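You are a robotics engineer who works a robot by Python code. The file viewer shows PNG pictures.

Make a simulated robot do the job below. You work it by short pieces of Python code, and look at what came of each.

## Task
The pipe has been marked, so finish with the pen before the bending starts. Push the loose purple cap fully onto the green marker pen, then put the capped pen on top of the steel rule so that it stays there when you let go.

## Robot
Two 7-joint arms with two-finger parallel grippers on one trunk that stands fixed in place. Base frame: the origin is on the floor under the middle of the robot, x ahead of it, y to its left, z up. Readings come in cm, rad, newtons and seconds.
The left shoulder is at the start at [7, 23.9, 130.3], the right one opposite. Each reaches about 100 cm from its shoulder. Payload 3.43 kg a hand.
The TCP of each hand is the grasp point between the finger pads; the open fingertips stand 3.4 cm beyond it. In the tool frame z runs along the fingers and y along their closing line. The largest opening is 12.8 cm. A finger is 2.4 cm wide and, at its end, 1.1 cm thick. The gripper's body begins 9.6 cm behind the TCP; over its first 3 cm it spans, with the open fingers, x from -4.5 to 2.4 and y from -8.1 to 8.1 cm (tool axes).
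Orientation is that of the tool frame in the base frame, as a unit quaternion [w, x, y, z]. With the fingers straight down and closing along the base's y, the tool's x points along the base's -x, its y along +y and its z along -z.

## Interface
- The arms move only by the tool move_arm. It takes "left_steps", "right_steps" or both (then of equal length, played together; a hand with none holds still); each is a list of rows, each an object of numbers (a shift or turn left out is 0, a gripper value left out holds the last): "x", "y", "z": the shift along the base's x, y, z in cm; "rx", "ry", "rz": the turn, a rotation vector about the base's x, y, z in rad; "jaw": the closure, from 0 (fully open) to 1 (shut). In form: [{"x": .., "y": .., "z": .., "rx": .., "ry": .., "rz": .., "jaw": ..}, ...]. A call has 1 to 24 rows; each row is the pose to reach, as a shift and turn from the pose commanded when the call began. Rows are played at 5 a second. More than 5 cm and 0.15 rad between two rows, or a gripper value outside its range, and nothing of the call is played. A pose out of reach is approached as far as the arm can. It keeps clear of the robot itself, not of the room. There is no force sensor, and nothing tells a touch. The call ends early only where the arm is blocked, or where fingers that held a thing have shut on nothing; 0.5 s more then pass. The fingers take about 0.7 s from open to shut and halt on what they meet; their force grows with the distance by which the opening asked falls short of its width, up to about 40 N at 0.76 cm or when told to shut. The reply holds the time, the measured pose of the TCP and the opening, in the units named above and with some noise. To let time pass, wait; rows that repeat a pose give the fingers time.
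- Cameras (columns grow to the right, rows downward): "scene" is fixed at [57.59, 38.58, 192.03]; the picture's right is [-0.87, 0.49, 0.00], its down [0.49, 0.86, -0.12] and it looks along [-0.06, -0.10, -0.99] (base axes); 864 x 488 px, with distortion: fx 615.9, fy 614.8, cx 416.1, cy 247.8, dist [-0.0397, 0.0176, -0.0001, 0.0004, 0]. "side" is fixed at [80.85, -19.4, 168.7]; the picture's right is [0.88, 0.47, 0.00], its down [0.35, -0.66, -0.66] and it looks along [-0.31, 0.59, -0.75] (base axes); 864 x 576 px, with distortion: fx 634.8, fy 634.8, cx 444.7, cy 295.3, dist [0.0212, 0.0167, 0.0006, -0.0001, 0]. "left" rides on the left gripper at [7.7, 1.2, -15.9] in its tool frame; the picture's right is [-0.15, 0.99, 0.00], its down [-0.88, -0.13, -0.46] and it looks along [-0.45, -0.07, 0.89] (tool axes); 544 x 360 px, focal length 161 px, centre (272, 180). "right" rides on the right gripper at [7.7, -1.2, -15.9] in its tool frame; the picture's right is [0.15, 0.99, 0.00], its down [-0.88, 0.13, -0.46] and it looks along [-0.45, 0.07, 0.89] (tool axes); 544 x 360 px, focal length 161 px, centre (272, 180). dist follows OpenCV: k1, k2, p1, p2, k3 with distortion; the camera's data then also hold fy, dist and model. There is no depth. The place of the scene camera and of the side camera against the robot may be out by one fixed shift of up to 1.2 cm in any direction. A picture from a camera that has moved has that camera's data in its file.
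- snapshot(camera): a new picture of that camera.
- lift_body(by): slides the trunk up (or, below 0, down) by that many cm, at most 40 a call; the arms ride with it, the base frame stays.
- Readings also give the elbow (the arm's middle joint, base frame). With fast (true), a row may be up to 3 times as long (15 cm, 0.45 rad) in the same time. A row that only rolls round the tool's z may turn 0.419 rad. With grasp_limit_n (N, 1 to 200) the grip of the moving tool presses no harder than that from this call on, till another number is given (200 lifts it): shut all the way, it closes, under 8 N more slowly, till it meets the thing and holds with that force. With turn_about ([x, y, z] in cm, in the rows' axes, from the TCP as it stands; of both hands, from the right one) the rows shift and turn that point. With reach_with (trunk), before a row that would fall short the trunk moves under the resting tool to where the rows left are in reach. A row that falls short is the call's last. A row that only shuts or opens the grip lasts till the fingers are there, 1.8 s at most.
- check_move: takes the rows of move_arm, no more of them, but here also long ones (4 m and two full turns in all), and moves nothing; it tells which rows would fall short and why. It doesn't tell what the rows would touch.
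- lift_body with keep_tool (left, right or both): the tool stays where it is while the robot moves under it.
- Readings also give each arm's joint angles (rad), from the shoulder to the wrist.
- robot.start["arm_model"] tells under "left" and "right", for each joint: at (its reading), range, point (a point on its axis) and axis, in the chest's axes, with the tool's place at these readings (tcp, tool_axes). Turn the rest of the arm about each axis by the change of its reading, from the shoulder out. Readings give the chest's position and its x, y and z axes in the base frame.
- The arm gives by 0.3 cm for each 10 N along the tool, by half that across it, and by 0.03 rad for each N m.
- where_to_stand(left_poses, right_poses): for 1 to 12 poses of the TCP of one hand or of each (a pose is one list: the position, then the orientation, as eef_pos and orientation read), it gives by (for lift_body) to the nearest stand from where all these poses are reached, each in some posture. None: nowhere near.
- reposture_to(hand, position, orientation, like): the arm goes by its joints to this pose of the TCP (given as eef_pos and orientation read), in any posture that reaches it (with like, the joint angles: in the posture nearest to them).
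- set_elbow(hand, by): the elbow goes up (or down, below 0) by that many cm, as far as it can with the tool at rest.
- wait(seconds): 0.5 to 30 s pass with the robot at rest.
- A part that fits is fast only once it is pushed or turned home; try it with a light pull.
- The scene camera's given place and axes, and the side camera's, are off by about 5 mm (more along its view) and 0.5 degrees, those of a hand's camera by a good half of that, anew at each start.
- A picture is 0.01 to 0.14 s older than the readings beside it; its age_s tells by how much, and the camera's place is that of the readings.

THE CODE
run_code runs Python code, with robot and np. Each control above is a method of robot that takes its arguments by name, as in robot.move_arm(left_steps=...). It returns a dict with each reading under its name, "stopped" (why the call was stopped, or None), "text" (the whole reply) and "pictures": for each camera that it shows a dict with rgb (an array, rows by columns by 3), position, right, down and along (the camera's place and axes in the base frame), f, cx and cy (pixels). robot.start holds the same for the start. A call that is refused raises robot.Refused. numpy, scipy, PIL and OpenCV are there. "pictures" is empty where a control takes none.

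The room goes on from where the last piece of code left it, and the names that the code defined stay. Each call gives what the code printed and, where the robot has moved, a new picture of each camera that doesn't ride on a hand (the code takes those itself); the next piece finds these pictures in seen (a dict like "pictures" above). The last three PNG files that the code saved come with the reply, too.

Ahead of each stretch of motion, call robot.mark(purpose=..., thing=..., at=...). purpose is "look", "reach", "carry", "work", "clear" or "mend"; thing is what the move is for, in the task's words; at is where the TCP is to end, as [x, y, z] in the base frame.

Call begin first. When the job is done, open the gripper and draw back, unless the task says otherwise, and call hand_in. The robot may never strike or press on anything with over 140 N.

Request:
begin()

```text
The code runs in /workdir/runs/start0.
clock: 0.0
left_eef_pos: [46.34, 57.97, 114.82]
left_orientation: [0.0, -0.001, 1.0, 0.001]
left_finger_gap: 12.79
left_joint angles: [-0.283, 1.805, 0.293, 1.836, 1.787, -1.513, 0.326]
left_elbow: [12.86, 65.38, 139.96]
right_eef_pos: [52.3, -2.46, 119.43]
right_orientation: [0.0, 0.0, 1.0, -0.002]
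right_finger_gap: 12.79
right_joint angles: [2.023, 0.347, -1.789, 1.873, -1.18, 1.398, -1.696]
right_elbow: [44.68, -35.38, 147.81]
trunk travel left (down, up): [-78.3, 15.7]
chest position: [0.35, 0.27, 130.31]
chest axes: [[1.0, 0.0004, -0.0034], [-0.0004, 1.0, -0.0019], [0.0034, 0.0019, 1.0]]
at 0 s; pictures: scene, side
```

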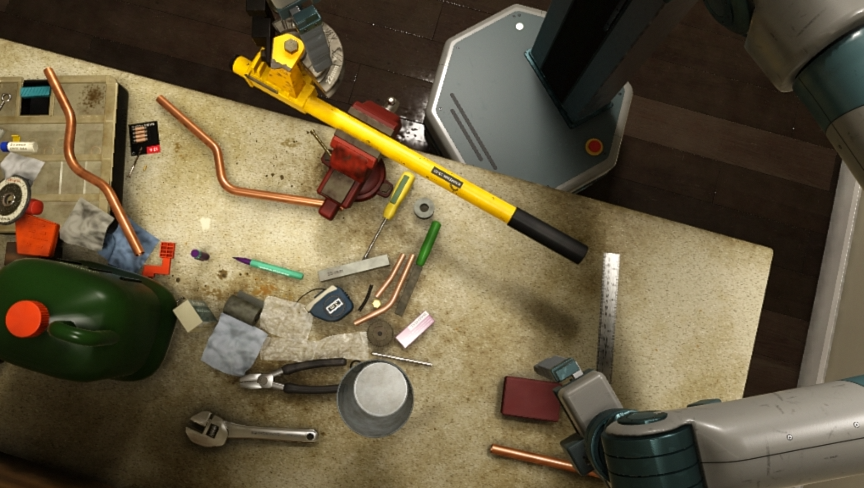

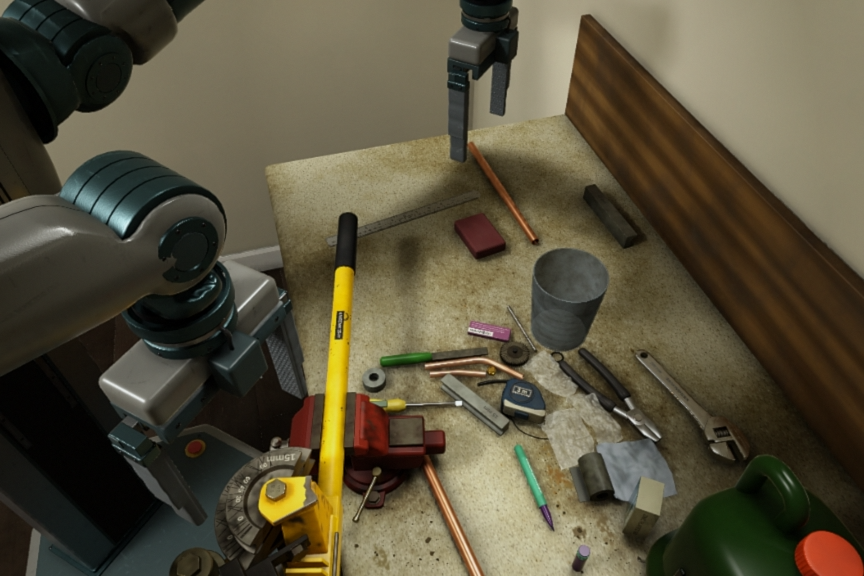

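```python
import numpy as np, cv2
from PIL import Image
S=robot.start
print(S.keys())
for k,v in S.items():
    if k not in('pictures','text'): print(k,v)
for k,p in S['pictures'].items():
    print(k,{a:(b if a!='rgb' else b.shape) for a,b in p.items()})
def crop(p,box,s,name):
    im=Image.fromarray(np.asarray(p['rgb']).astype(np.uint8)).crop(box)
    im=im.resize((im.width*s,im.height*s),Image.BICUBIC); im.save(name)
P=S['pictures']
crop(P['scene'],(170,225,330,305),7,'a.png')
crop(P['side'],(490,430,650,576),6,'b.png')
```

```text
dict_keys(['stopped', 'text', 'clock', 'left_eef_pos', 'left_orientation', 'left_finger_gap', 'left_joint angles', 'left_elbow', 'right_eef_pos', 'right_orientation', 'right_finger_gap', 'right_joint angles', 'right_elbow', 'trunk travel left (down, up)', 'chest position', 'chest axes', 'pictures', 'arm_model'])
stopped None
clock 0.0
left_eef_pos [46.34, 57.97, 114.82]
left_orientation [0.0, -0.001, 1.0, 0.001]
left_finger_gap 12.79
left_joint angles [-0.283, 1.805, 0.293, 1.836, 1.787, -1.513, 0.326]
left_elbow [12.86, 65.38, 139.96]
right_eef_pos [52.3, -2.46, 119.43]
right_orientation [0.0, 0.0, 1.0, -0.002]
right_finger_gap 12.79
right_joint angles [2.023, 0.347, -1.789, 1.873, -1.18, 1.398, -1.696]
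right_elbow [44.68, -35.38, 147.81]
trunk travel left (down, up) [-78.3, 15.7]
chest position [0.35, 0.27, 130.31]
chest axes [[1.0, 0.0004, -0.0034], [-0.0004, 1.0, -0.0019], [0.0034, 0.0019, 1.0]]
arm_model {'left': {'at': [-0.28274, 1.80502, 0.29356, 1.83539, 1.78687, -1.51355, 0.3269], 'range': [[-1.15192, 2.96706], [-0.40143, 2.56563], [-2.56563, 2.56563], [0.03491, 2.51327], [-2.86234, 2.86234], [-2.00713, 2.00713], [-3.00197, 3.00197]], 'point': [[6.56, 16.09, 0.09], [6.56, 23.7, 0.1], [7.38, 36.2, 2.99], [12.56, 65.13, 9.76], [23.8, 64.7, 9.9], [45.46, 57.4, 8.7], [45.49, 57.41, 3.2]], 'axis': [[0.0, -1.0, -0.0019], [0.9612, 0.0005, -0.2758], [-0.064, -0.9723, -0.2248], [0.0215, 0.2239, -0.9744], [-0.9462, 0.3192, 0.0525], [-0.3198, -0.9475, -0.0048], [-0.006, -0.003, 1.0]], 'slides': [False, False, False, False, False, False, False], 'tcp': [45.6, 57.47, -14.9], 'tool_axes': [[-1.0, -0.0013, -0.006], [-0.0013, 1.0, 0.003], [0.006, 0.003, -1.0]]}, 'right': {'at': [2.02371, 0.34662, -1.78966, 1.87221, -1.17967, 1.39871, -1.69663], 'range': [[-1.15192, 2.96706], [-0.40143, 2.56563], [-2.56563, 2.56563], [0.03491, 2.51327], [-2.86234, 2.86234], [-2.00713, 2.00713], [-3.00197, 3.00197]], 'point': [[6.56, -16.57, 0.03], [6.56, -24.19, 0.01], [17.41, -28.56, 5.33], [44.02, -35.78, 17.58], [48.37, -25.42, 17.02], [51.24, -3.03, 13.18], [51.27, -3.02, 7.68]], 'axis': [[0.0, -1.0, -0.0019], [0.4406, 0.0017, -0.8977], [0.8443, -0.3405, 0.4137], [-0.3638, 0.2026, 0.9092], [0.125, 0.9779, -0.1678], [-0.992, 0.1259, -0.0056], [0.006, 0.0028, -1.0]], 'slides': [False, False, False, False, False, False, False], 'tcp': [51.38, -2.97, -10.42], 'tool_axes': [[-1.0, 0.0005, -0.006], [0.0005, 1.0, 0.0028], [0.006, 0.0028, -1.0]]}}
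scene {'position': array([ 57.59,  38.58, 192.03]), 'right': array([-0.8696,  0.4938,  0.    ]), 'down': array([ 0.4904,  0.8637, -0.1164]), 'along': array([-0.0575, -0.1012, -0.9932]), 'f': 615.9, 'cx': 416.1, 'cy': 247.8, 'fy': 614.8, 'dist': array([-0.0397,  0.0176, -0.0001,  0.0004,  0.    ]), 'model': 'radial', 'age_s': 0.085, 'rgb': (488, 864, 3)}
right {'position': array([ 44.5 ,  -3.77, 135.33]), 'right': array([-0.1454,  0.9893, -0.0014]), 'down': array([0.8805, 0.1301, 0.456 ]), 'along': array([ 0.4513,  0.0651, -0.89  ]), 'f': 161.0, 'cx': 272.0, 'cy': 180.0, 'age_s': 0.043, 'rgb': (360, 544, 3)}
left {'position': array([ 38.57,  59.07, 130.82]), 'right': array([0.1453, 0.9894, 0.    ]), 'down': array([ 0.8808, -0.1294,  0.4555]), 'along': array([ 0.4508, -0.0662, -0.8902]), 'f': 161.0, 'cx': 272.0, 'cy': 180.0, 'age_s': 0.019, 'rgb': (360, 544, 3)}
side {'position': array([ 80.85, -19.4 , 168.7 ]), 'right': array([0.8843, 0.4668, 0.    ]), 'down': array([ 0.3491, -0.6613, -0.6639]), 'along': array([-0.3099,  0.5871, -0.7478]), 'f': 634.8, 'cx': 444.7, 'cy': 295.3, 'fy': 634.8, 'dist': array([ 0.0212,  0.0167,  0.0006, -0.0001,  0.    ]), 'model': 'radial', 'age_s': 0.115, 'rgb': (576, 864, 3)}
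at 0 s; pictures: a.png, b.png
```

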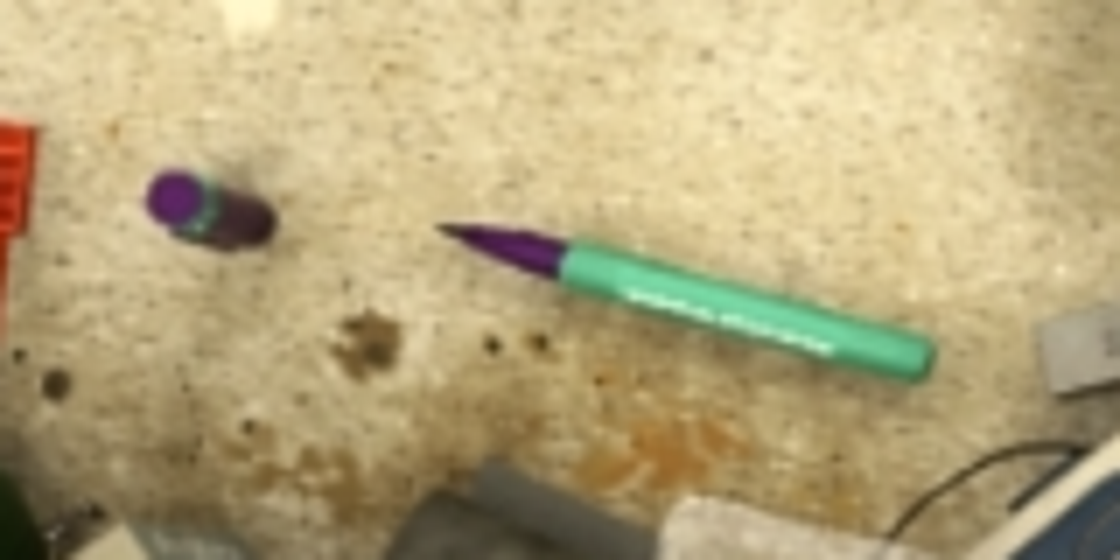

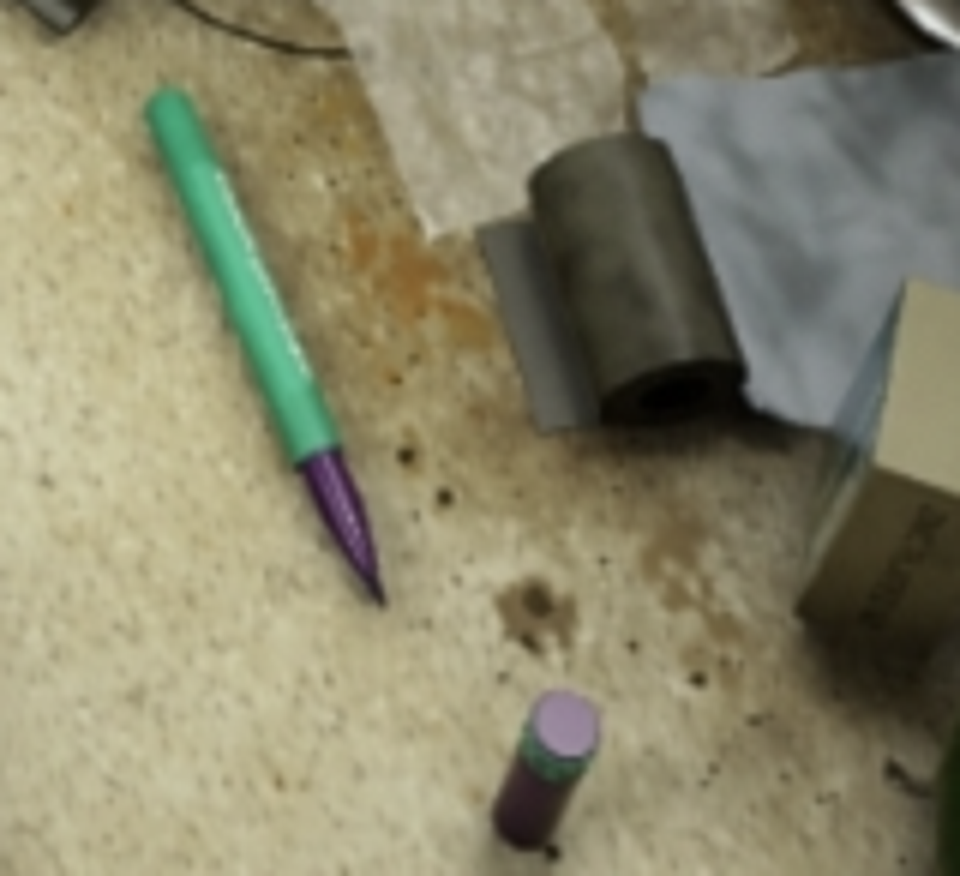

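```python
def ray(p,u,v):
    K=np.array([[p['f'],0,p['cx']],[0,p.get('fy',p['f']),p['cy']],[0,0,1]],float)
    d=np.array(p.get('dist',np.zeros(5)),float)
    x,y=cv2.undistortPoints(np.array([[[u,v]]],float),K,d)[0,0]
    r=x*np.array(p['right'])+y*np.array(p['down'])+np.array(p['along'])
    return np.array(p['position'],float), r/np.linalg.norm(r)
def proj(p,X):
    X=np.atleast_2d(np.array(X,float))-p['position']
    c=np.stack([X@p['right'],X@p['down'],X@p['along']],1)
    K=np.array([[p['f'],0,p['cx']],[0,p.get('fy',p['f']),p['cy']],[0,0,1]],float)
    d=np.array(p.get('dist',np.zeros(5)),float)
    return cv2.projectPoints(c,np.zeros(3),np.zeros(3),K,d)[0][:,0]
def tri(*rs):
    A=np.zeros((3,3));b=np.zeros(3)
    for o,d in rs:
        M=np.eye(3)-np.outer(d,d);A+=M;b+=M@o
    X=np.linalg.solve(A,b)
    return X.round(2),[round(float(np.linalg.norm(np.cross(X-o,d))),2) for o,d in rs]
def onz(p,u,v,z):
    o,d=ray(p,u,v);return (o+d*(z-o[2])/d[2]).round(2)
sc,sd=P['scene'],P['side']
a=lambda u,v:(170+u/7-.5,225+v/7-.5)
b=lambda u,v:(490+u/6-.5,430+v/6-.5)
for n,p1,p2 in [('tip',a(436,228),b(385,607)),('joint',a(567,260),b(320,455)),('end',a(934,362),b(165,93)),('captop',a(176,198),b(567,722)),('capbot',a(252,222),b(524,822)),('spot1',a(492,345),b(445,496)),('spot2',a(540,342),b(406,455)),('spot3',a(57,384),b(698,678)),('ruleend',(612,253),(329,242)),('corner',(772,248),(266,167)),('pipe end',(491,449),(535,241)),('handle',(583,255),(348,216))]:
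    print(n,tri(ray(sc,*p1),ray(sd,*p2)))
crop(P['right'],(0,0,544,360),2,'a.png')
crop(P['left'],(0,0,544,360),2,'b.png')
crop(P['side'],(300,120,560,280),4,'c.png')
```

```text
tip (array([78.85, 14.23, 90.09]), [0.39, 0.39])
joint (array([76.45, 16.51, 90.31]), [0.38, 0.38])
end (array([70.08, 22.92, 89.98]), [0.33, 0.33])
captop (array([82.79, 11.8 , 94.74]), [0.34, 0.34])
capbot (array([82.83, 11.76, 89.42]), [0.36, 0.36])
spot1 (array([79.1 , 17.27, 89.57]), [0.39, 0.39])
spot2 (array([78.05, 17.76, 89.51]), [0.41, 0.41])
spot3 (array([85.79, 14.04, 95.31]), [1.51, 1.51])
ruleend (array([23.06, 45.17, 88.59]), [0.11, 0.11])
corner (array([-1.79, 58.21, 87.87]), [0.1, 0.1])
pipe end (array([56.77, 62.59, 89.17]), [0.61, 0.61])
handle (array([ 30.73,  42.45, 100.06]), [0.25, 0.25])
at 0 s; pictures: a.png, b.png, c.png
```

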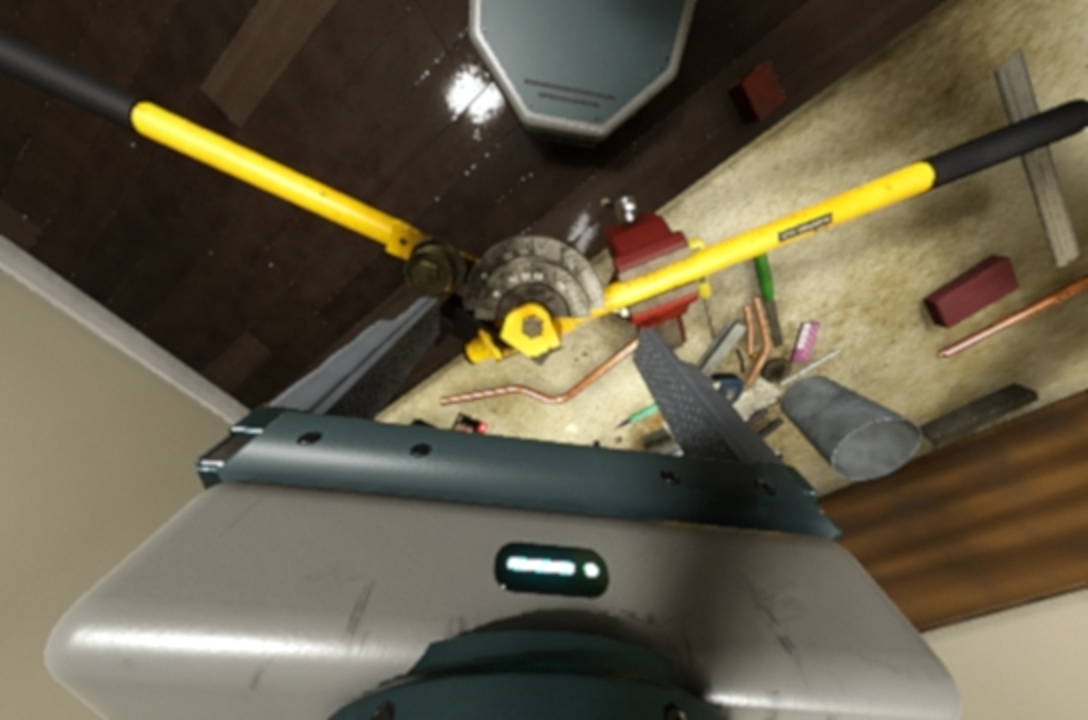

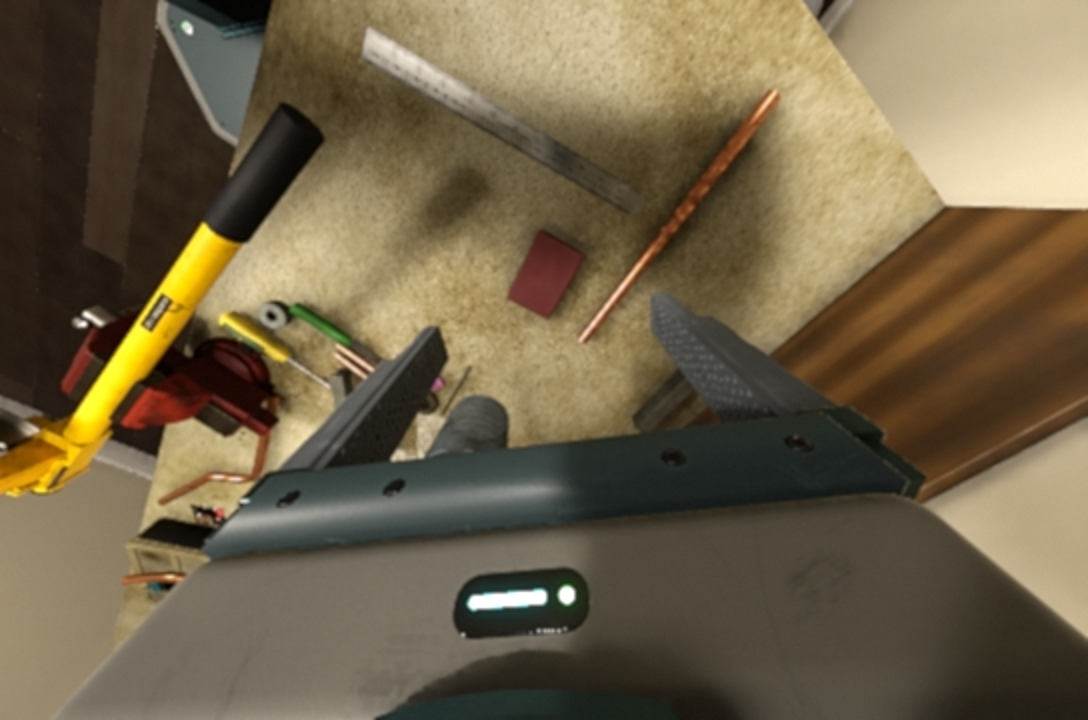

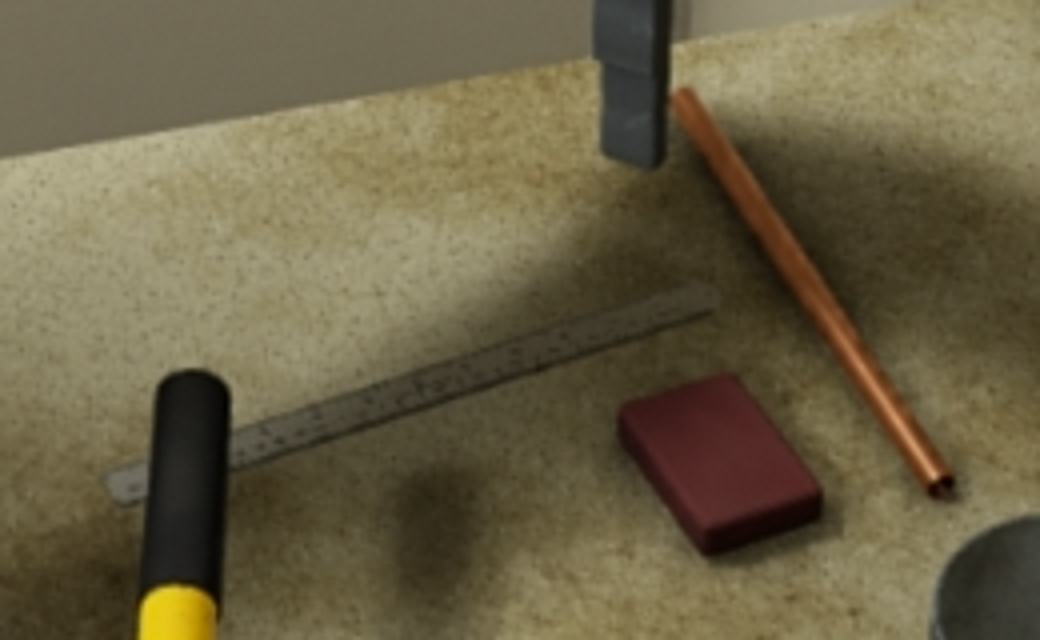

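```python
def snap(c,n=6):
    ps=[robot.snapshot(camera=c)['pictures'][c] for i in range(n)]
    p=dict(ps[-1]); p['rgb']=np.mean([np.asarray(q['rgb'],float) for q in ps],0)
    for k in('position','right','down','along'): p[k]=np.mean([q[k] for q in ps],0)
    return p
def crop(p,box,s,name,g=1.0):
    a=np.asarray(p['rgb'],float)[box[1]:box[3],box[0]:box[2]]
    a=cv2.resize(a.astype(np.float32),None,fx=s,fy=s,interpolation=cv2.INTER_CUBIC)
    a=255*(np.clip(a,0,255)/255)**g
    if name: Image.fromarray(a.astype(np.uint8)).save(name)
    return a.astype(np.uint8)
Q={c:snap(c) for c in('scene','side','left','right')}
A=crop(Q['scene'],(180,235,220,275),16,None,.7);B=crop(Q['side'],(561,536,601,576),16,None,.7)
Image.fromarray(np.hstack([A,B])).save('a.png')
crop(Q['scene'],(0,100,480,460),3,'b.png',.8)
crop(Q['side'],(384,216,864,576),3,'c.png',.8)
print(robot.snapshot(camera='side')['text'])
```

```text
taken
at 0 s; pictures: a.png, b.png, c.png
```

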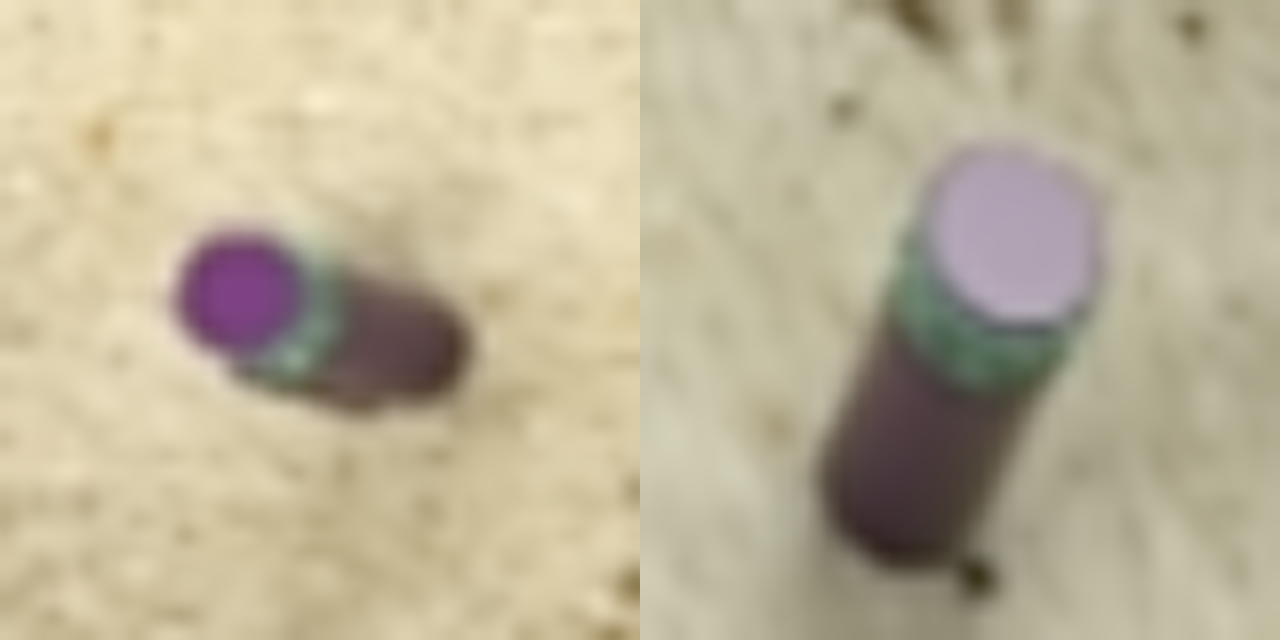

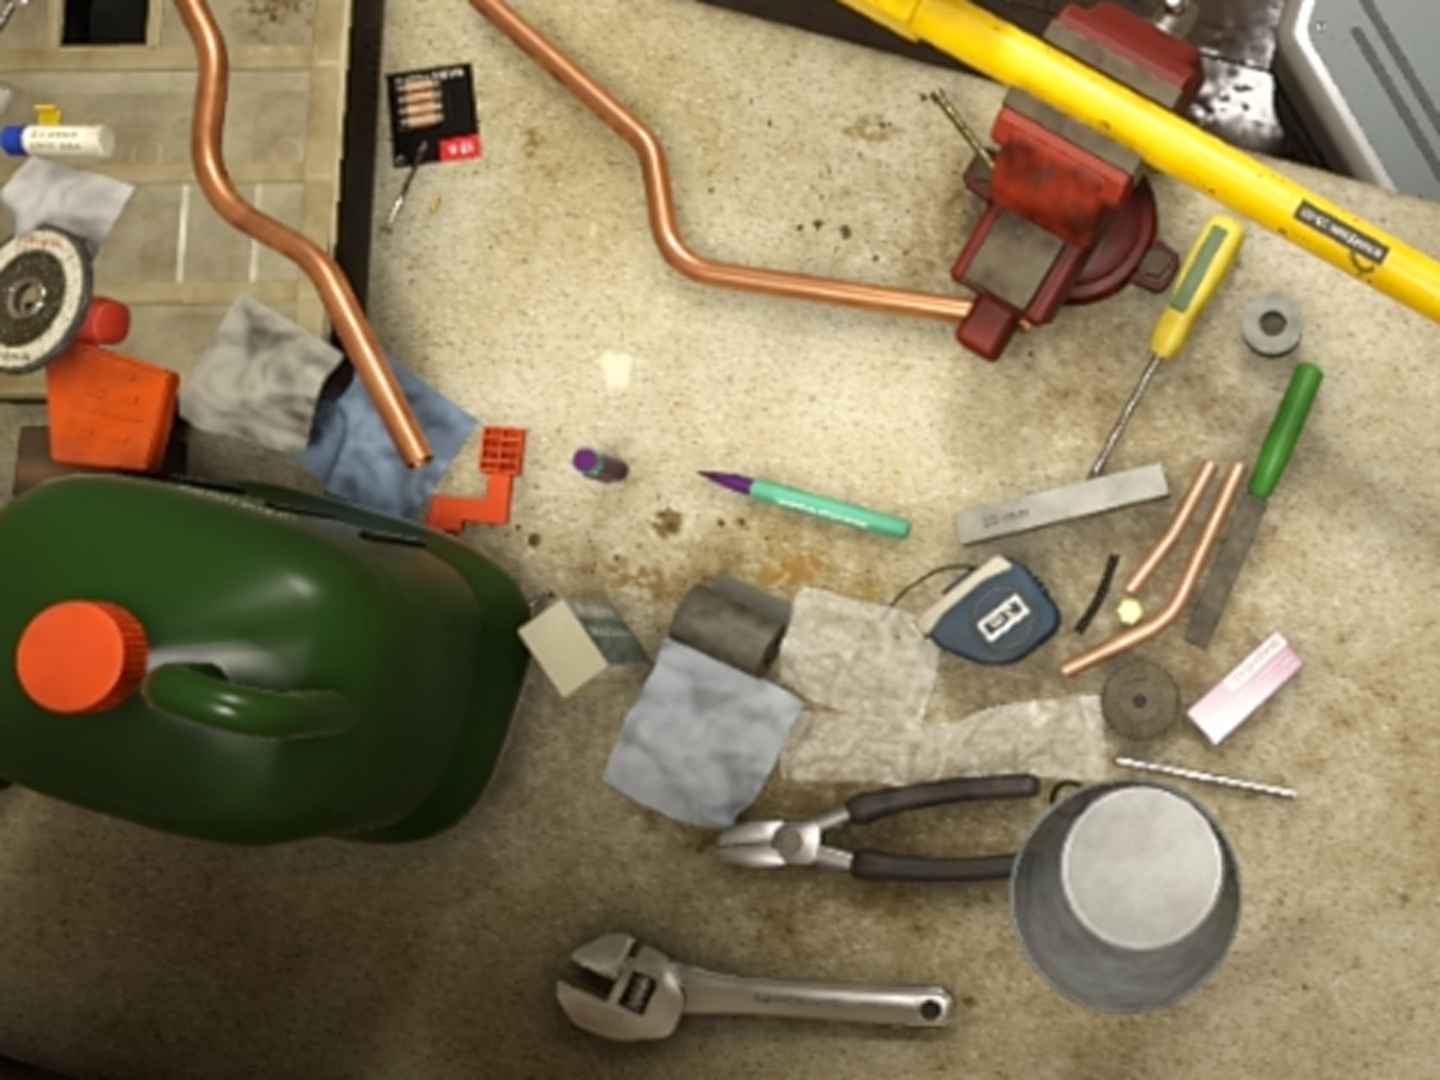

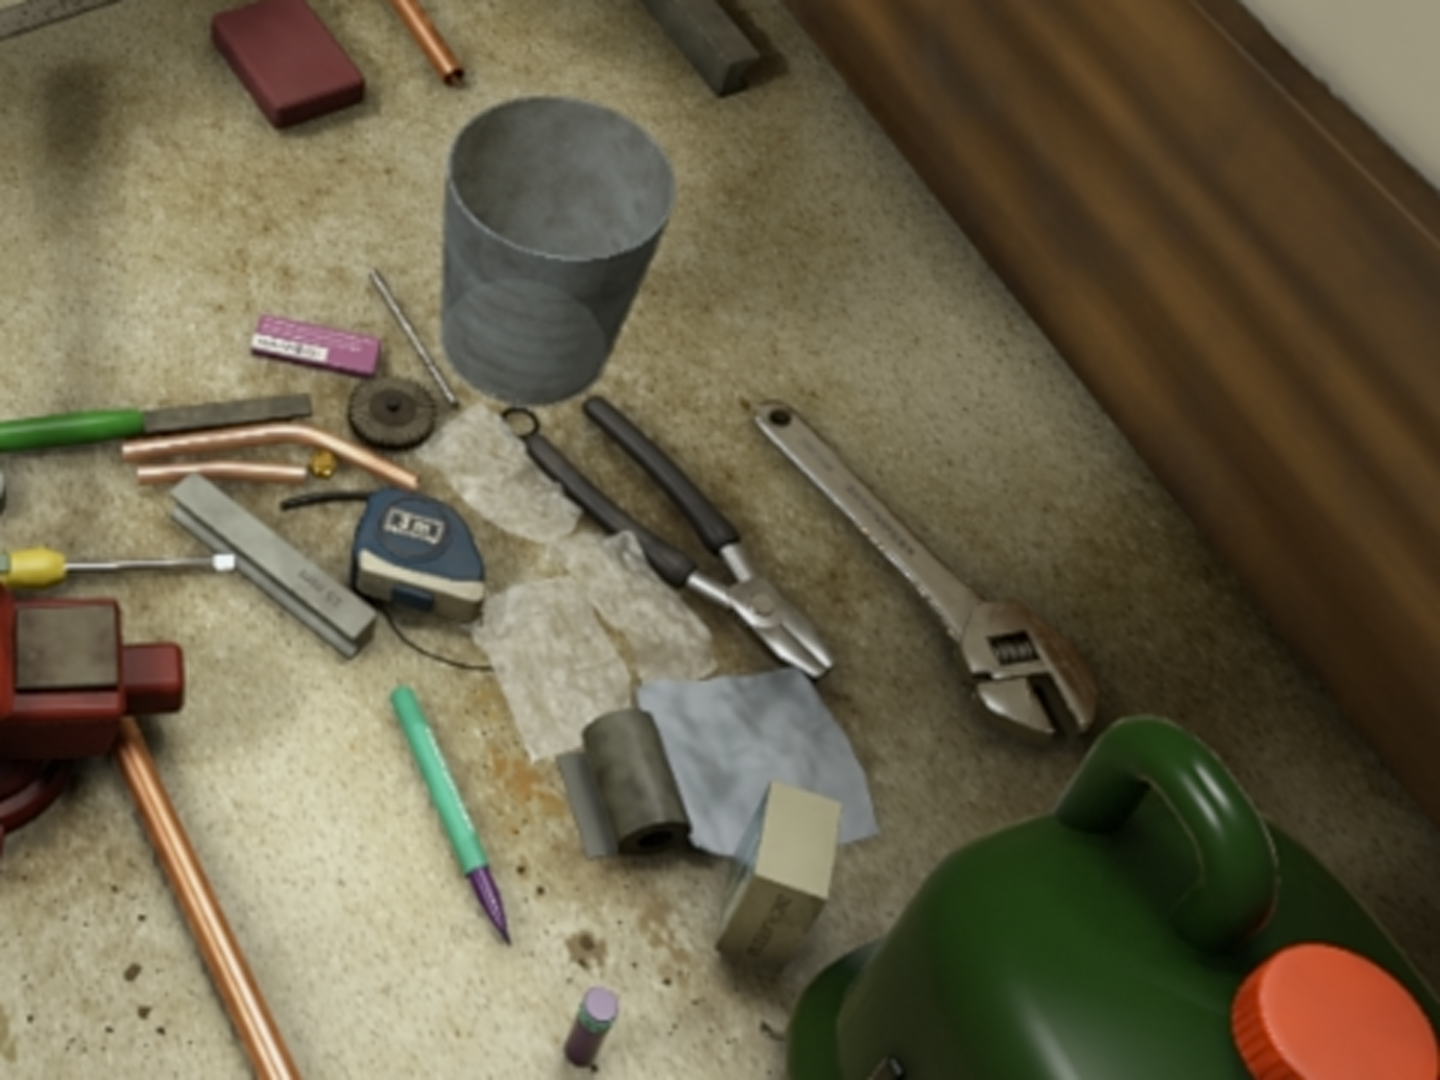

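```python
from scipy.spatial.transform import Rotation as Rot, Slerp
def Rq(q): return Rot.from_quat([q[1],q[2],q[3],q[0]])
def qR(R):
    q=R.as_quat();return [float(q[3]),float(q[0]),float(q[1]),float(q[2])]
def tips(st,h):
    g=st[h+'_finger_gap']/2;R=Rq(st[h+'_orientation']);t=np.array(st[h+'_eef_pos'])
    return {s:R.apply([[x,s*(g+y),3.4] for x,y in[(1.2,0),(1.2,1.1),(-1.2,1.1),(-1.2,0)]])+t for s in(-1,1)}
def patch(p,c,half,s,pts=None,g=.7,grid=True):
    H,W=p['rgb'].shape[:2]
    x0=int(np.clip(round(c[0])-half,0,W-2*half));y0=int(np.clip(round(c[1])-half,0,H-2*half))
    A=crop(p,(x0,y0,x0+2*half,y0+2*half),s,None,g).copy()
    if pts is not None:
        for q in pts: cv2.circle(A,(int((q[0]-x0+.5)*s),int((q[1]-y0+.5)*s)),2,(255,0,0),-1)
    cv2.putText(A,f'{x0},{y0} x{s}',(3,14),0,.5,(0,255,255),1)
    return A
rows=[]
for h in('left','right'):
    T=tips(S,h);r=[]
    for c in('side',h):
        for s in(-1,1):
            q=proj(Q[c],T[s]);r.append(patch(Q[c],q.mean(0),18,10,q))
    rows.append(np.hstack(r))
Image.fromarray(np.vstack(rows)).save('a.png')
A_=lambda u,v:(u/3-.5,100+v/3-.5);B_=lambda u,v:(384+u/3-.5,216+v/3-.5)
for n,p1,p2 in[('cancap',A_(70,657),B_(1345,1035)),('box',A_(560,598),B_(755,873)),('bucket',A_(1126,895),B_(560,175)),('vise',A_(985,355),B_(180,668)),('bolt',(291,46),(275,489)),('roll',A_(730,625),B_(630,770)),('canhandle',A_(250,725),B_(1200,760))]:
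    print(n,tri(ray(sc,*p1),ray(sd,*p2)))
print([onz(sc,*q,89) for q in[(128,85),(122,210),(174,244),(171,272)]],[onz(sc,*q,96) for q in[(117,80),(112,210),(140,254)]])
```

```text
cancap (array([101.28,  13.38, 112.93]), [0.51, 0.51])
box (array([86.41, 18.22, 97.37]), [0.45, 0.45])
bucket (array([ 67.78,  45.19, 102.16]), [0.47, 0.47])
vise (array([61.66, 17.19, 93.9 ]), [0.26, 0.26])
bolt (array([ 53.92,  -3.22, 110.24]), [0.12, 0.12])
roll (array([80.7 , 22.93, 92.02]), [0.41, 0.41])
canhandle (array([ 96.05,  19.92, 113.09]), [0.09, 0.09])
[array([ 81.42, -22.01,  89.  ]), array([92.19, -2.45, 89.  ]), array([87.01,  7.24, 89.  ]), array([89.62, 11.24, 89.  ])] [array([ 81.01, -19.59,  96.  ]), array([91.25, -0.47, 96.  ]), array([90.47,  8.11, 96.  ])]
at 0 s; pictures: a.png
```

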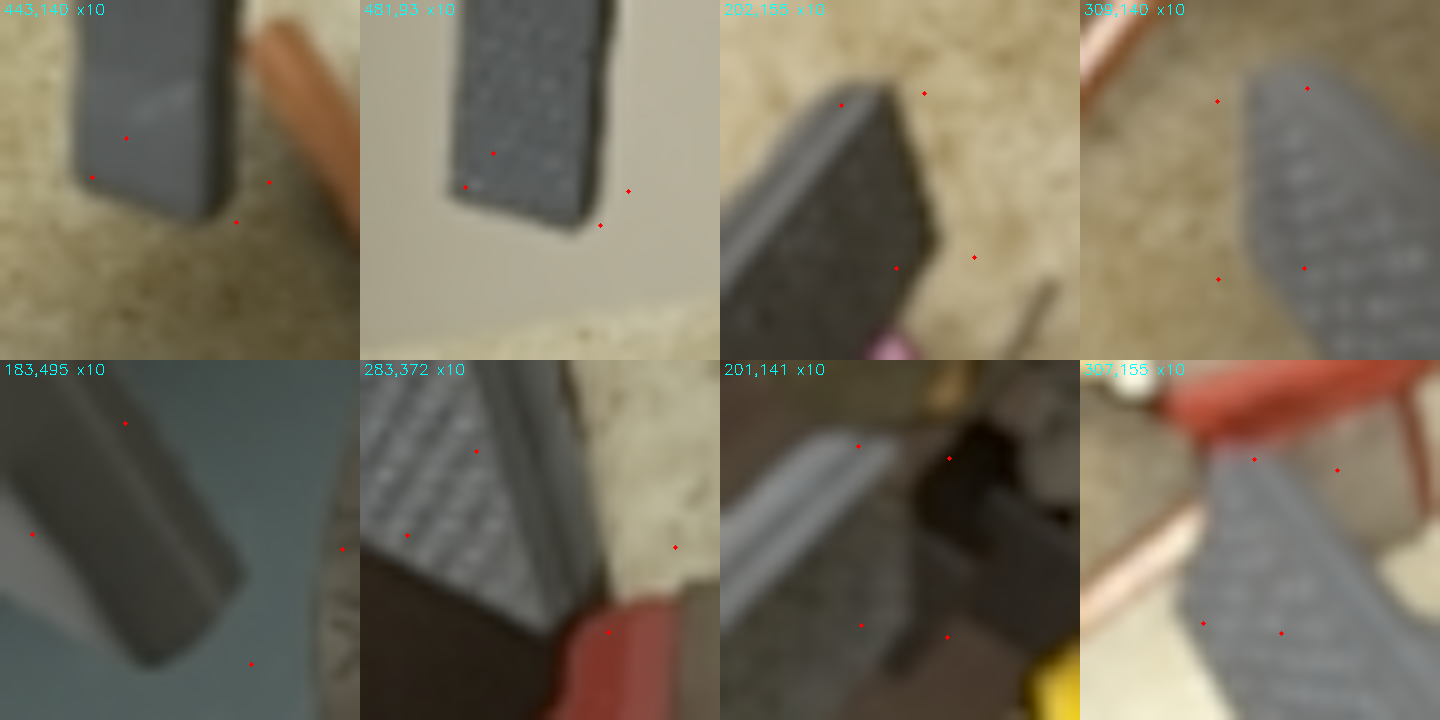

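```python
from scipy.interpolate import PchipInterpolator
R0=Rot.from_matrix(np.diag([-1.,1,-1]))
def ori(yaw,tilt=0): return Rot.from_euler('z',yaw,degrees=True)*Rot.from_euler('y',-tilt,degrees=True)*R0
CMD={h:dict(p=np.array(S[h+'_eef_pos'],float),R=Rq(S[h+'_orientation']),j=0.) for h in('left','right')}
def plan(h,wps,n=None,vs=4.2,vr=.13,ease=True):
    c=CMD[h];ps=[c['p']];Rs=[c['R']];js=[c['j']]
    for p,R,j in wps:
        ps.append(np.array(p,float));Rs.append(Rs[-1] if R is None else R);js.append(js[-1] if j is None else j)
    L=[0]
    for i in range(1,len(ps)): L.append(L[-1]+max(np.linalg.norm(ps[i]-ps[i-1])/vs,(Rs[i]*Rs[i-1].inv()).magnitude()/vr,1e-3))
    if n is None: n=min(24,max(2,int(np.ceil(L[-1]*1.3))))
    t=np.arange(1,n+1)/n
    if ease:
        a=.2;t=np.where(t<a,t*t/(2*a),np.where(t>1-a,1-a-(1-t)**2/(2*a),t-a/2))/(1-a)
    s=np.clip(t*L[-1],0,L[-1])
    PP=PchipInterpolator(L,np.array(ps))(s);RR=Slerp(L,Rot.concatenate(Rs))(s);JJ=np.interp(s,L,js)
    rows=[]
    for i in range(n):
        d=PP[i]-c['p'];r=(RR[i]*c['R'].inv()).as_rotvec()
        rows.append(dict(zip(('x','y','z','rx','ry','rz','jaw'),map(float,(*d,*r,JJ[i])))))
    return rows,dict(p=ps[-1],R=Rs[-1],j=js[-1])
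ST=S
def show(r):
    print('stopped',r['stopped'],'t',r['clock'],'chest',r.get('chest position'))
    for h in('left','right'):
        print(h,r[h+'_eef_pos'],'cmd',CMD[h]['p'].round(2),'rot err',(Rq(r[h+'_orientation'])*CMD[h]['R'].inv()).as_rotvec().round(3),'gap',r[h+'_finger_gap'],'elbow',r[h+'_elbow'],r[h+'_joint angles'])
def go(left=None,right=None,**kw):
    global ST
    a={}
    if left:a['left_steps']=left[0]
    if right:a['right_steps']=right[0]
    r=robot.move_arm(**a,**kw)
    if left:CMD['left']=left[1]
    if right:CMD['right']=right[1]
    ST=r;show(r)
    if r['stopped']:print(r['text'])
    return r
pl=plan('left',[([66,29,109],ori(-36),.55),([72.7,19.5,92.9],ori(-45),.65)])
print(len(pl[0]),robot.check_move(left_steps=pl[0])['text'])
def RfromZX(z,x):
    z=np.array(z,float);z/=np.linalg.norm(z);x=np.array(x,float);x-=z*(x@z);x/=np.linalg.norm(x)
    return Rot.from_matrix(np.stack([x,np.cross(z,x),z],1))
for yaw in(45,58):
  Rg=ori(yaw,45);zt=Rg.apply([0,0,1]);G=np.array([82.3,11.5,92.3])-2*zt
  Rm=RfromZX([1,1,0],[-1,1,0])
  pr=plan('right',[([70,2,115],ori(yaw*.6,27),.4),(G-6*zt,Rg,.65),(G,None,None),(G+[0,0,8],None,None),([66,10,120],Rm,None)])
  print(yaw,len(pr[0]),robot.check_move(right_steps=pr[0])['text'])
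print(onz(Q['left'],184,23,89),onz(Q['left'],318,100,89),onz(sd,329,242,89),onz(sd,477,194,89),onz(sc,612,253,89),onz(sc,606,370,89))
```

```text
18 left hand would fall short: row 13, 14, 15, 16, 17, 18 (row 13: joint 1, 2 at its end (1 is at the shoulder); short by 3.4 cm and 0.035 rad; another posture of the arm reaches the last pose; with reach_with the robot looks for a place from which the rows are in reach)
45 24 every row is in reach
58 24 right hand would fall short: row 10, 11, 12, 13, 14, 15 (row 10: joint 7 at its end (1 is at the shoulder); short by 5.0 cm and 0.087 rad; another posture of the arm reaches the last pose; with reach_with the robot looks for a place from which the rows are in reach)
[23.29 44.   89.  ] [40.62 69.59 89.  ] [23.24 44.81 89.  ] [41.04 69.54 89.  ] [23.3  45.19 89.  ] [34.39 61.31 89.  ]
at 0 s; pictures: scene, side
```

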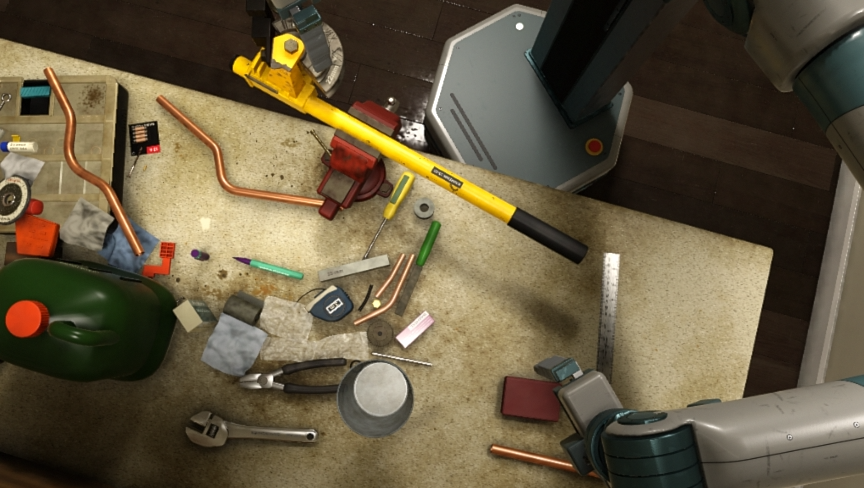

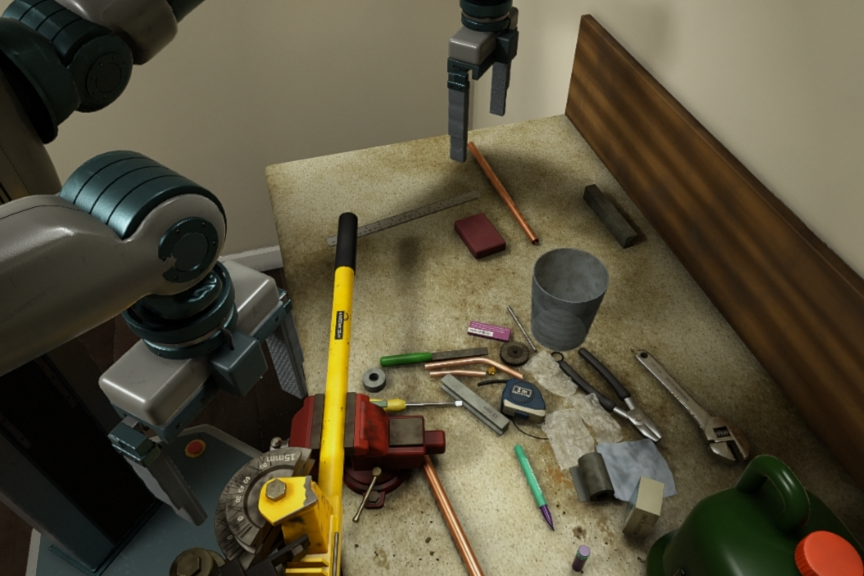

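```python
from scipy.optimize import least_squares
AM=S['arm_model']
def fk(h,q,st=None,full=False):
    st=st or ST;m=AM[h];Rt=np.eye(3);t=np.zeros(3);pts=[]
    for i in range(7):
        ax=np.array(m['axis'][i]);ax=ax/np.linalg.norm(ax);p=np.array(m['point'][i])
        pts.append(Rt@p+t)
        Ri=Rot.from_rotvec(ax*(q[i]-m['at'][i])).as_matrix()
        t=t+Rt@(p-Ri@p);Rt=Rt@Ri
    C=np.array(st['chest axes']).T;c=np.array(st['chest position'])
    p=C@(Rt@m['tcp']+t)+c;R=Rot.from_matrix(C@Rt@np.array(m['tool_axes']).T)
    return (p,R,np.array(pts)@C.T+c) if full else (p,R)
for h in('left','right'):
    p,R,pts=fk(h,S[h+'_joint angles'],full=True);print(p.round(2),np.round(qR(R),3),pts[3].round(1))
def ik(h,p,R,q0,ez=None,w=.3,st=None):
    lo,hi=np.array(AM[h]['range']).T
    def f(q):
        pp,RR,pts=fk(h,q,st,full=True)
        return np.r_[pp-p,30*(RR*R.inv()).as_rotvec(),w*(q-q0),0 if ez is None else .3*(pts[3][2]-ez)]
    s=least_squares(f,np.clip(q0,lo+1e-3,hi-1e-3),bounds=(lo,hi))
    pts=fk(h,s.x,st,full=True)[2]
    return s.x,np.linalg.norm(s.fun[:6]),pts
def track(h,rows,q,every=3,c=None):
    c=c or CMD[h]
    for i,r in enumerate(rows):
        p=c['p']+[r['x'],r['y'],r['z']];R=Rot.from_rotvec([r['rx'],r['ry'],r['rz']])*c['R']
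        q,e,pts=ik(h,p,R,q)
        if i%every==0 or i==len(rows)-1:print(i,p.round(1),q.round(2),round(e,2),'el',pts[3].round(0),'wr',pts[5].round(0))
    return q
track('left',pl[0],np.array(S['left_joint angles']))
track('right',pr[0],np.array(S['right_joint angles']),2)
for ez in(112,118,124,130,136,142):
    for q0 in(np.array(S['left_joint angles']),np.array([1.6,.5,-1.5,1.2,1.5,-1.4,0])):
        q,e,pts=ik('left',np.array([72.7,19.5,92.9]),ori(-45),q0,ez,.05);print(ez,q.round(2),round(e,2),pts[3].round(0))
```

```text
[ 45.86  57.71 115.11] [ 0.001 -0.     1.     0.   ] [ 12.9  65.4 139.9]
[ 51.67  -2.68 119.7 ] [0.001 0.    1.    0.001] [ 44.5 -35.5 147.8]
0 [ 46.7  57.4 114.8] [-0.34  1.84  0.31  1.82  1.81 -1.47  0.32] 0.0 el [ 14.  65. 141.] wr [ 47.  57. 138.]
3 [ 51.9  49.7 114.4] [-0.59  2.06  0.45  1.83  1.92 -1.29  0.31] 0.0 el [ 21.  61. 146.] wr [ 52.  50. 138.]
6 [ 58.6  39.7 112.8] [-0.83  2.3   0.6   1.75  2.   -1.16  0.23] 0.0 el [ 31.  55. 149.] wr [ 59.  40. 136.]
9 [ 64.3  31.4 110.1] [-1.    2.5   0.71  1.61  2.05 -1.11  0.1 ] 0.0 el [ 38.  48. 147.] wr [ 64.  31. 134.]
12 [ 68.9  24.8 104.8] [-1.15  2.57  0.82  1.55  1.97 -1.05  0.06] 2.72 el [ 42.  45. 143.] wr [ 66.  27. 129.]
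15 [72.1 20.3 95.1] [-1.15  2.57  0.68  1.67  1.91 -0.75  0.06] 10.75 el [ 42.  46. 143.] wr [ 63.  28. 124.]
17 [72.7 19.5 92.9] [-1.15  2.57  0.65  1.69  1.89 -0.7   0.05] 12.57 el [ 42.  46. 143.] wr [ 62.  28. 123.]
0 [ 52.8  -2.4 119.4] [ 2.01  0.33 -1.79  1.84 -1.19  1.4  -1.73] 0.0 el [ 45. -35. 147.] wr [ 53.  -2. 143.]
2 [ 57.   -1.6 119.1] [ 1.99  0.33 -1.79  1.78 -1.29  1.36 -1.88] 0.0 el [ 45. -35. 147.] wr [ 55.  -2. 143.]
4 [ 64.5   0.2 117.4] [ 1.92  0.32 -1.8   1.68 -1.49  1.22 -2.17] 0.0 el [ 46. -34. 144.] wr [ 58.  -3. 140.]
6 [ 71.8   2.7 113.4] [ 1.79  0.33 -1.81  1.57 -1.66  0.96 -2.5 ] 0.0 el [ 48. -35. 139.] wr [ 63.  -5. 134.]
8 [ 77.5   5.3 101.9] [ 1.52  0.3  -1.79  1.33 -1.67  0.62 -2.96] 0.0 el [ 49. -34. 128.] wr [ 68.  -7. 120.]
10 [81.6 10.3 94.5] [ 1.5   0.12 -2.05  1.11 -1.57  0.3  -3.  ] 2.96 el [ 50. -26. 126.] wr [ 69.  -3. 111.]
12 [ 81.4  10.3 104.9] [ 1.49  0.23 -1.71  1.2  -1.57  0.52 -3.  ] 2.05 el [ 49. -30. 126.] wr [ 70.  -5. 120.]
14 [ 79.9  10.3 110.7] [ 1.37  0.3  -1.42  1.25 -1.52  0.55 -2.91] 0.0 el [ 48. -33. 122.] wr [ 71.  -8. 122.]
16 [ 77.1  10.2 115.2] [ 1.31  0.38 -1.34  1.47 -1.8   0.43 -2.32] 0.01 el [ 47. -37. 120.] wr [ 66.  -9. 123.]
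18 [ 73.   10.1 118.4] [ 1.03  0.35 -0.99  1.71 -2.31  0.58 -1.75] 0.0 el [ 43. -36. 111.] wr [ 60.  -9. 122.]
20 [ 68.7  10.1 119.8] [ 0.78  0.23 -0.75  1.91 -2.63  0.74 -1.45] 0.0 el [ 38. -31. 102.] wr [ 53.  -8. 121.]
22 [ 66.3  10.  120. ] [ 0.66  0.14 -0.67  2.01 -2.78  0.82 -1.34] 0.0 el [ 35. -28.  98.] wr [ 50.  -7. 120.]
23 [ 66.  10. 120.] [ 0.65  0.13 -0.66  2.02 -2.79  0.82 -1.32] 0.0 el [ 35. -28.  98.] wr [ 49.  -7. 120.]
112 [-1.15  2.57  0.64  1.69  1.9  -0.69  0.05] 12.57 [ 42.  46. 143.]
112 [ 1.06  0.35 -0.92  1.18  0.95 -1.76 -0.18] 0.0 [ 44.  36. 112.]
118 [-1.15  2.57  0.65  1.69  1.89 -0.69  0.05] 12.57 [ 42.  46. 143.]
118 [ 1.24  0.43 -1.31  1.18  1.25 -1.56 -0.07] 0.0 [ 45.  39. 118.]
124 [-1.15  2.57  0.65  1.69  1.89 -0.69  0.05] 12.57 [ 42.  46. 143.]
124 [ 1.42  0.44 -1.69  1.18  1.51 -1.35 -0.04] 0.0 [ 46.  39. 124.]
130 [-1.15  2.57  0.65  1.69  1.89 -0.69  0.05] 12.57 [ 42.  46. 143.]
130 [ 1.6   0.39 -2.07  1.18  1.8  -1.14 -0.05] 0.0 [ 48.  38. 130.]
136 [-1.15  2.57  0.65  1.69  1.89 -0.7   0.05] 12.57 [ 42.  46. 143.]
136 [ 1.77  0.26 -2.49  1.18  2.2  -0.9  -0.18] 0.0 [ 49.  33. 136.]
142 [-1.15  2.57  0.65  1.69  1.89 -0.7   0.05] 12.57 [ 42.  46. 143.]
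142 [ 1.8   0.23 -2.57  1.21  2.27 -0.85 -0.2 ] 0.45 [ 49.  32. 137.]
at 0 s; pictures: none, as the robot has not moved
```

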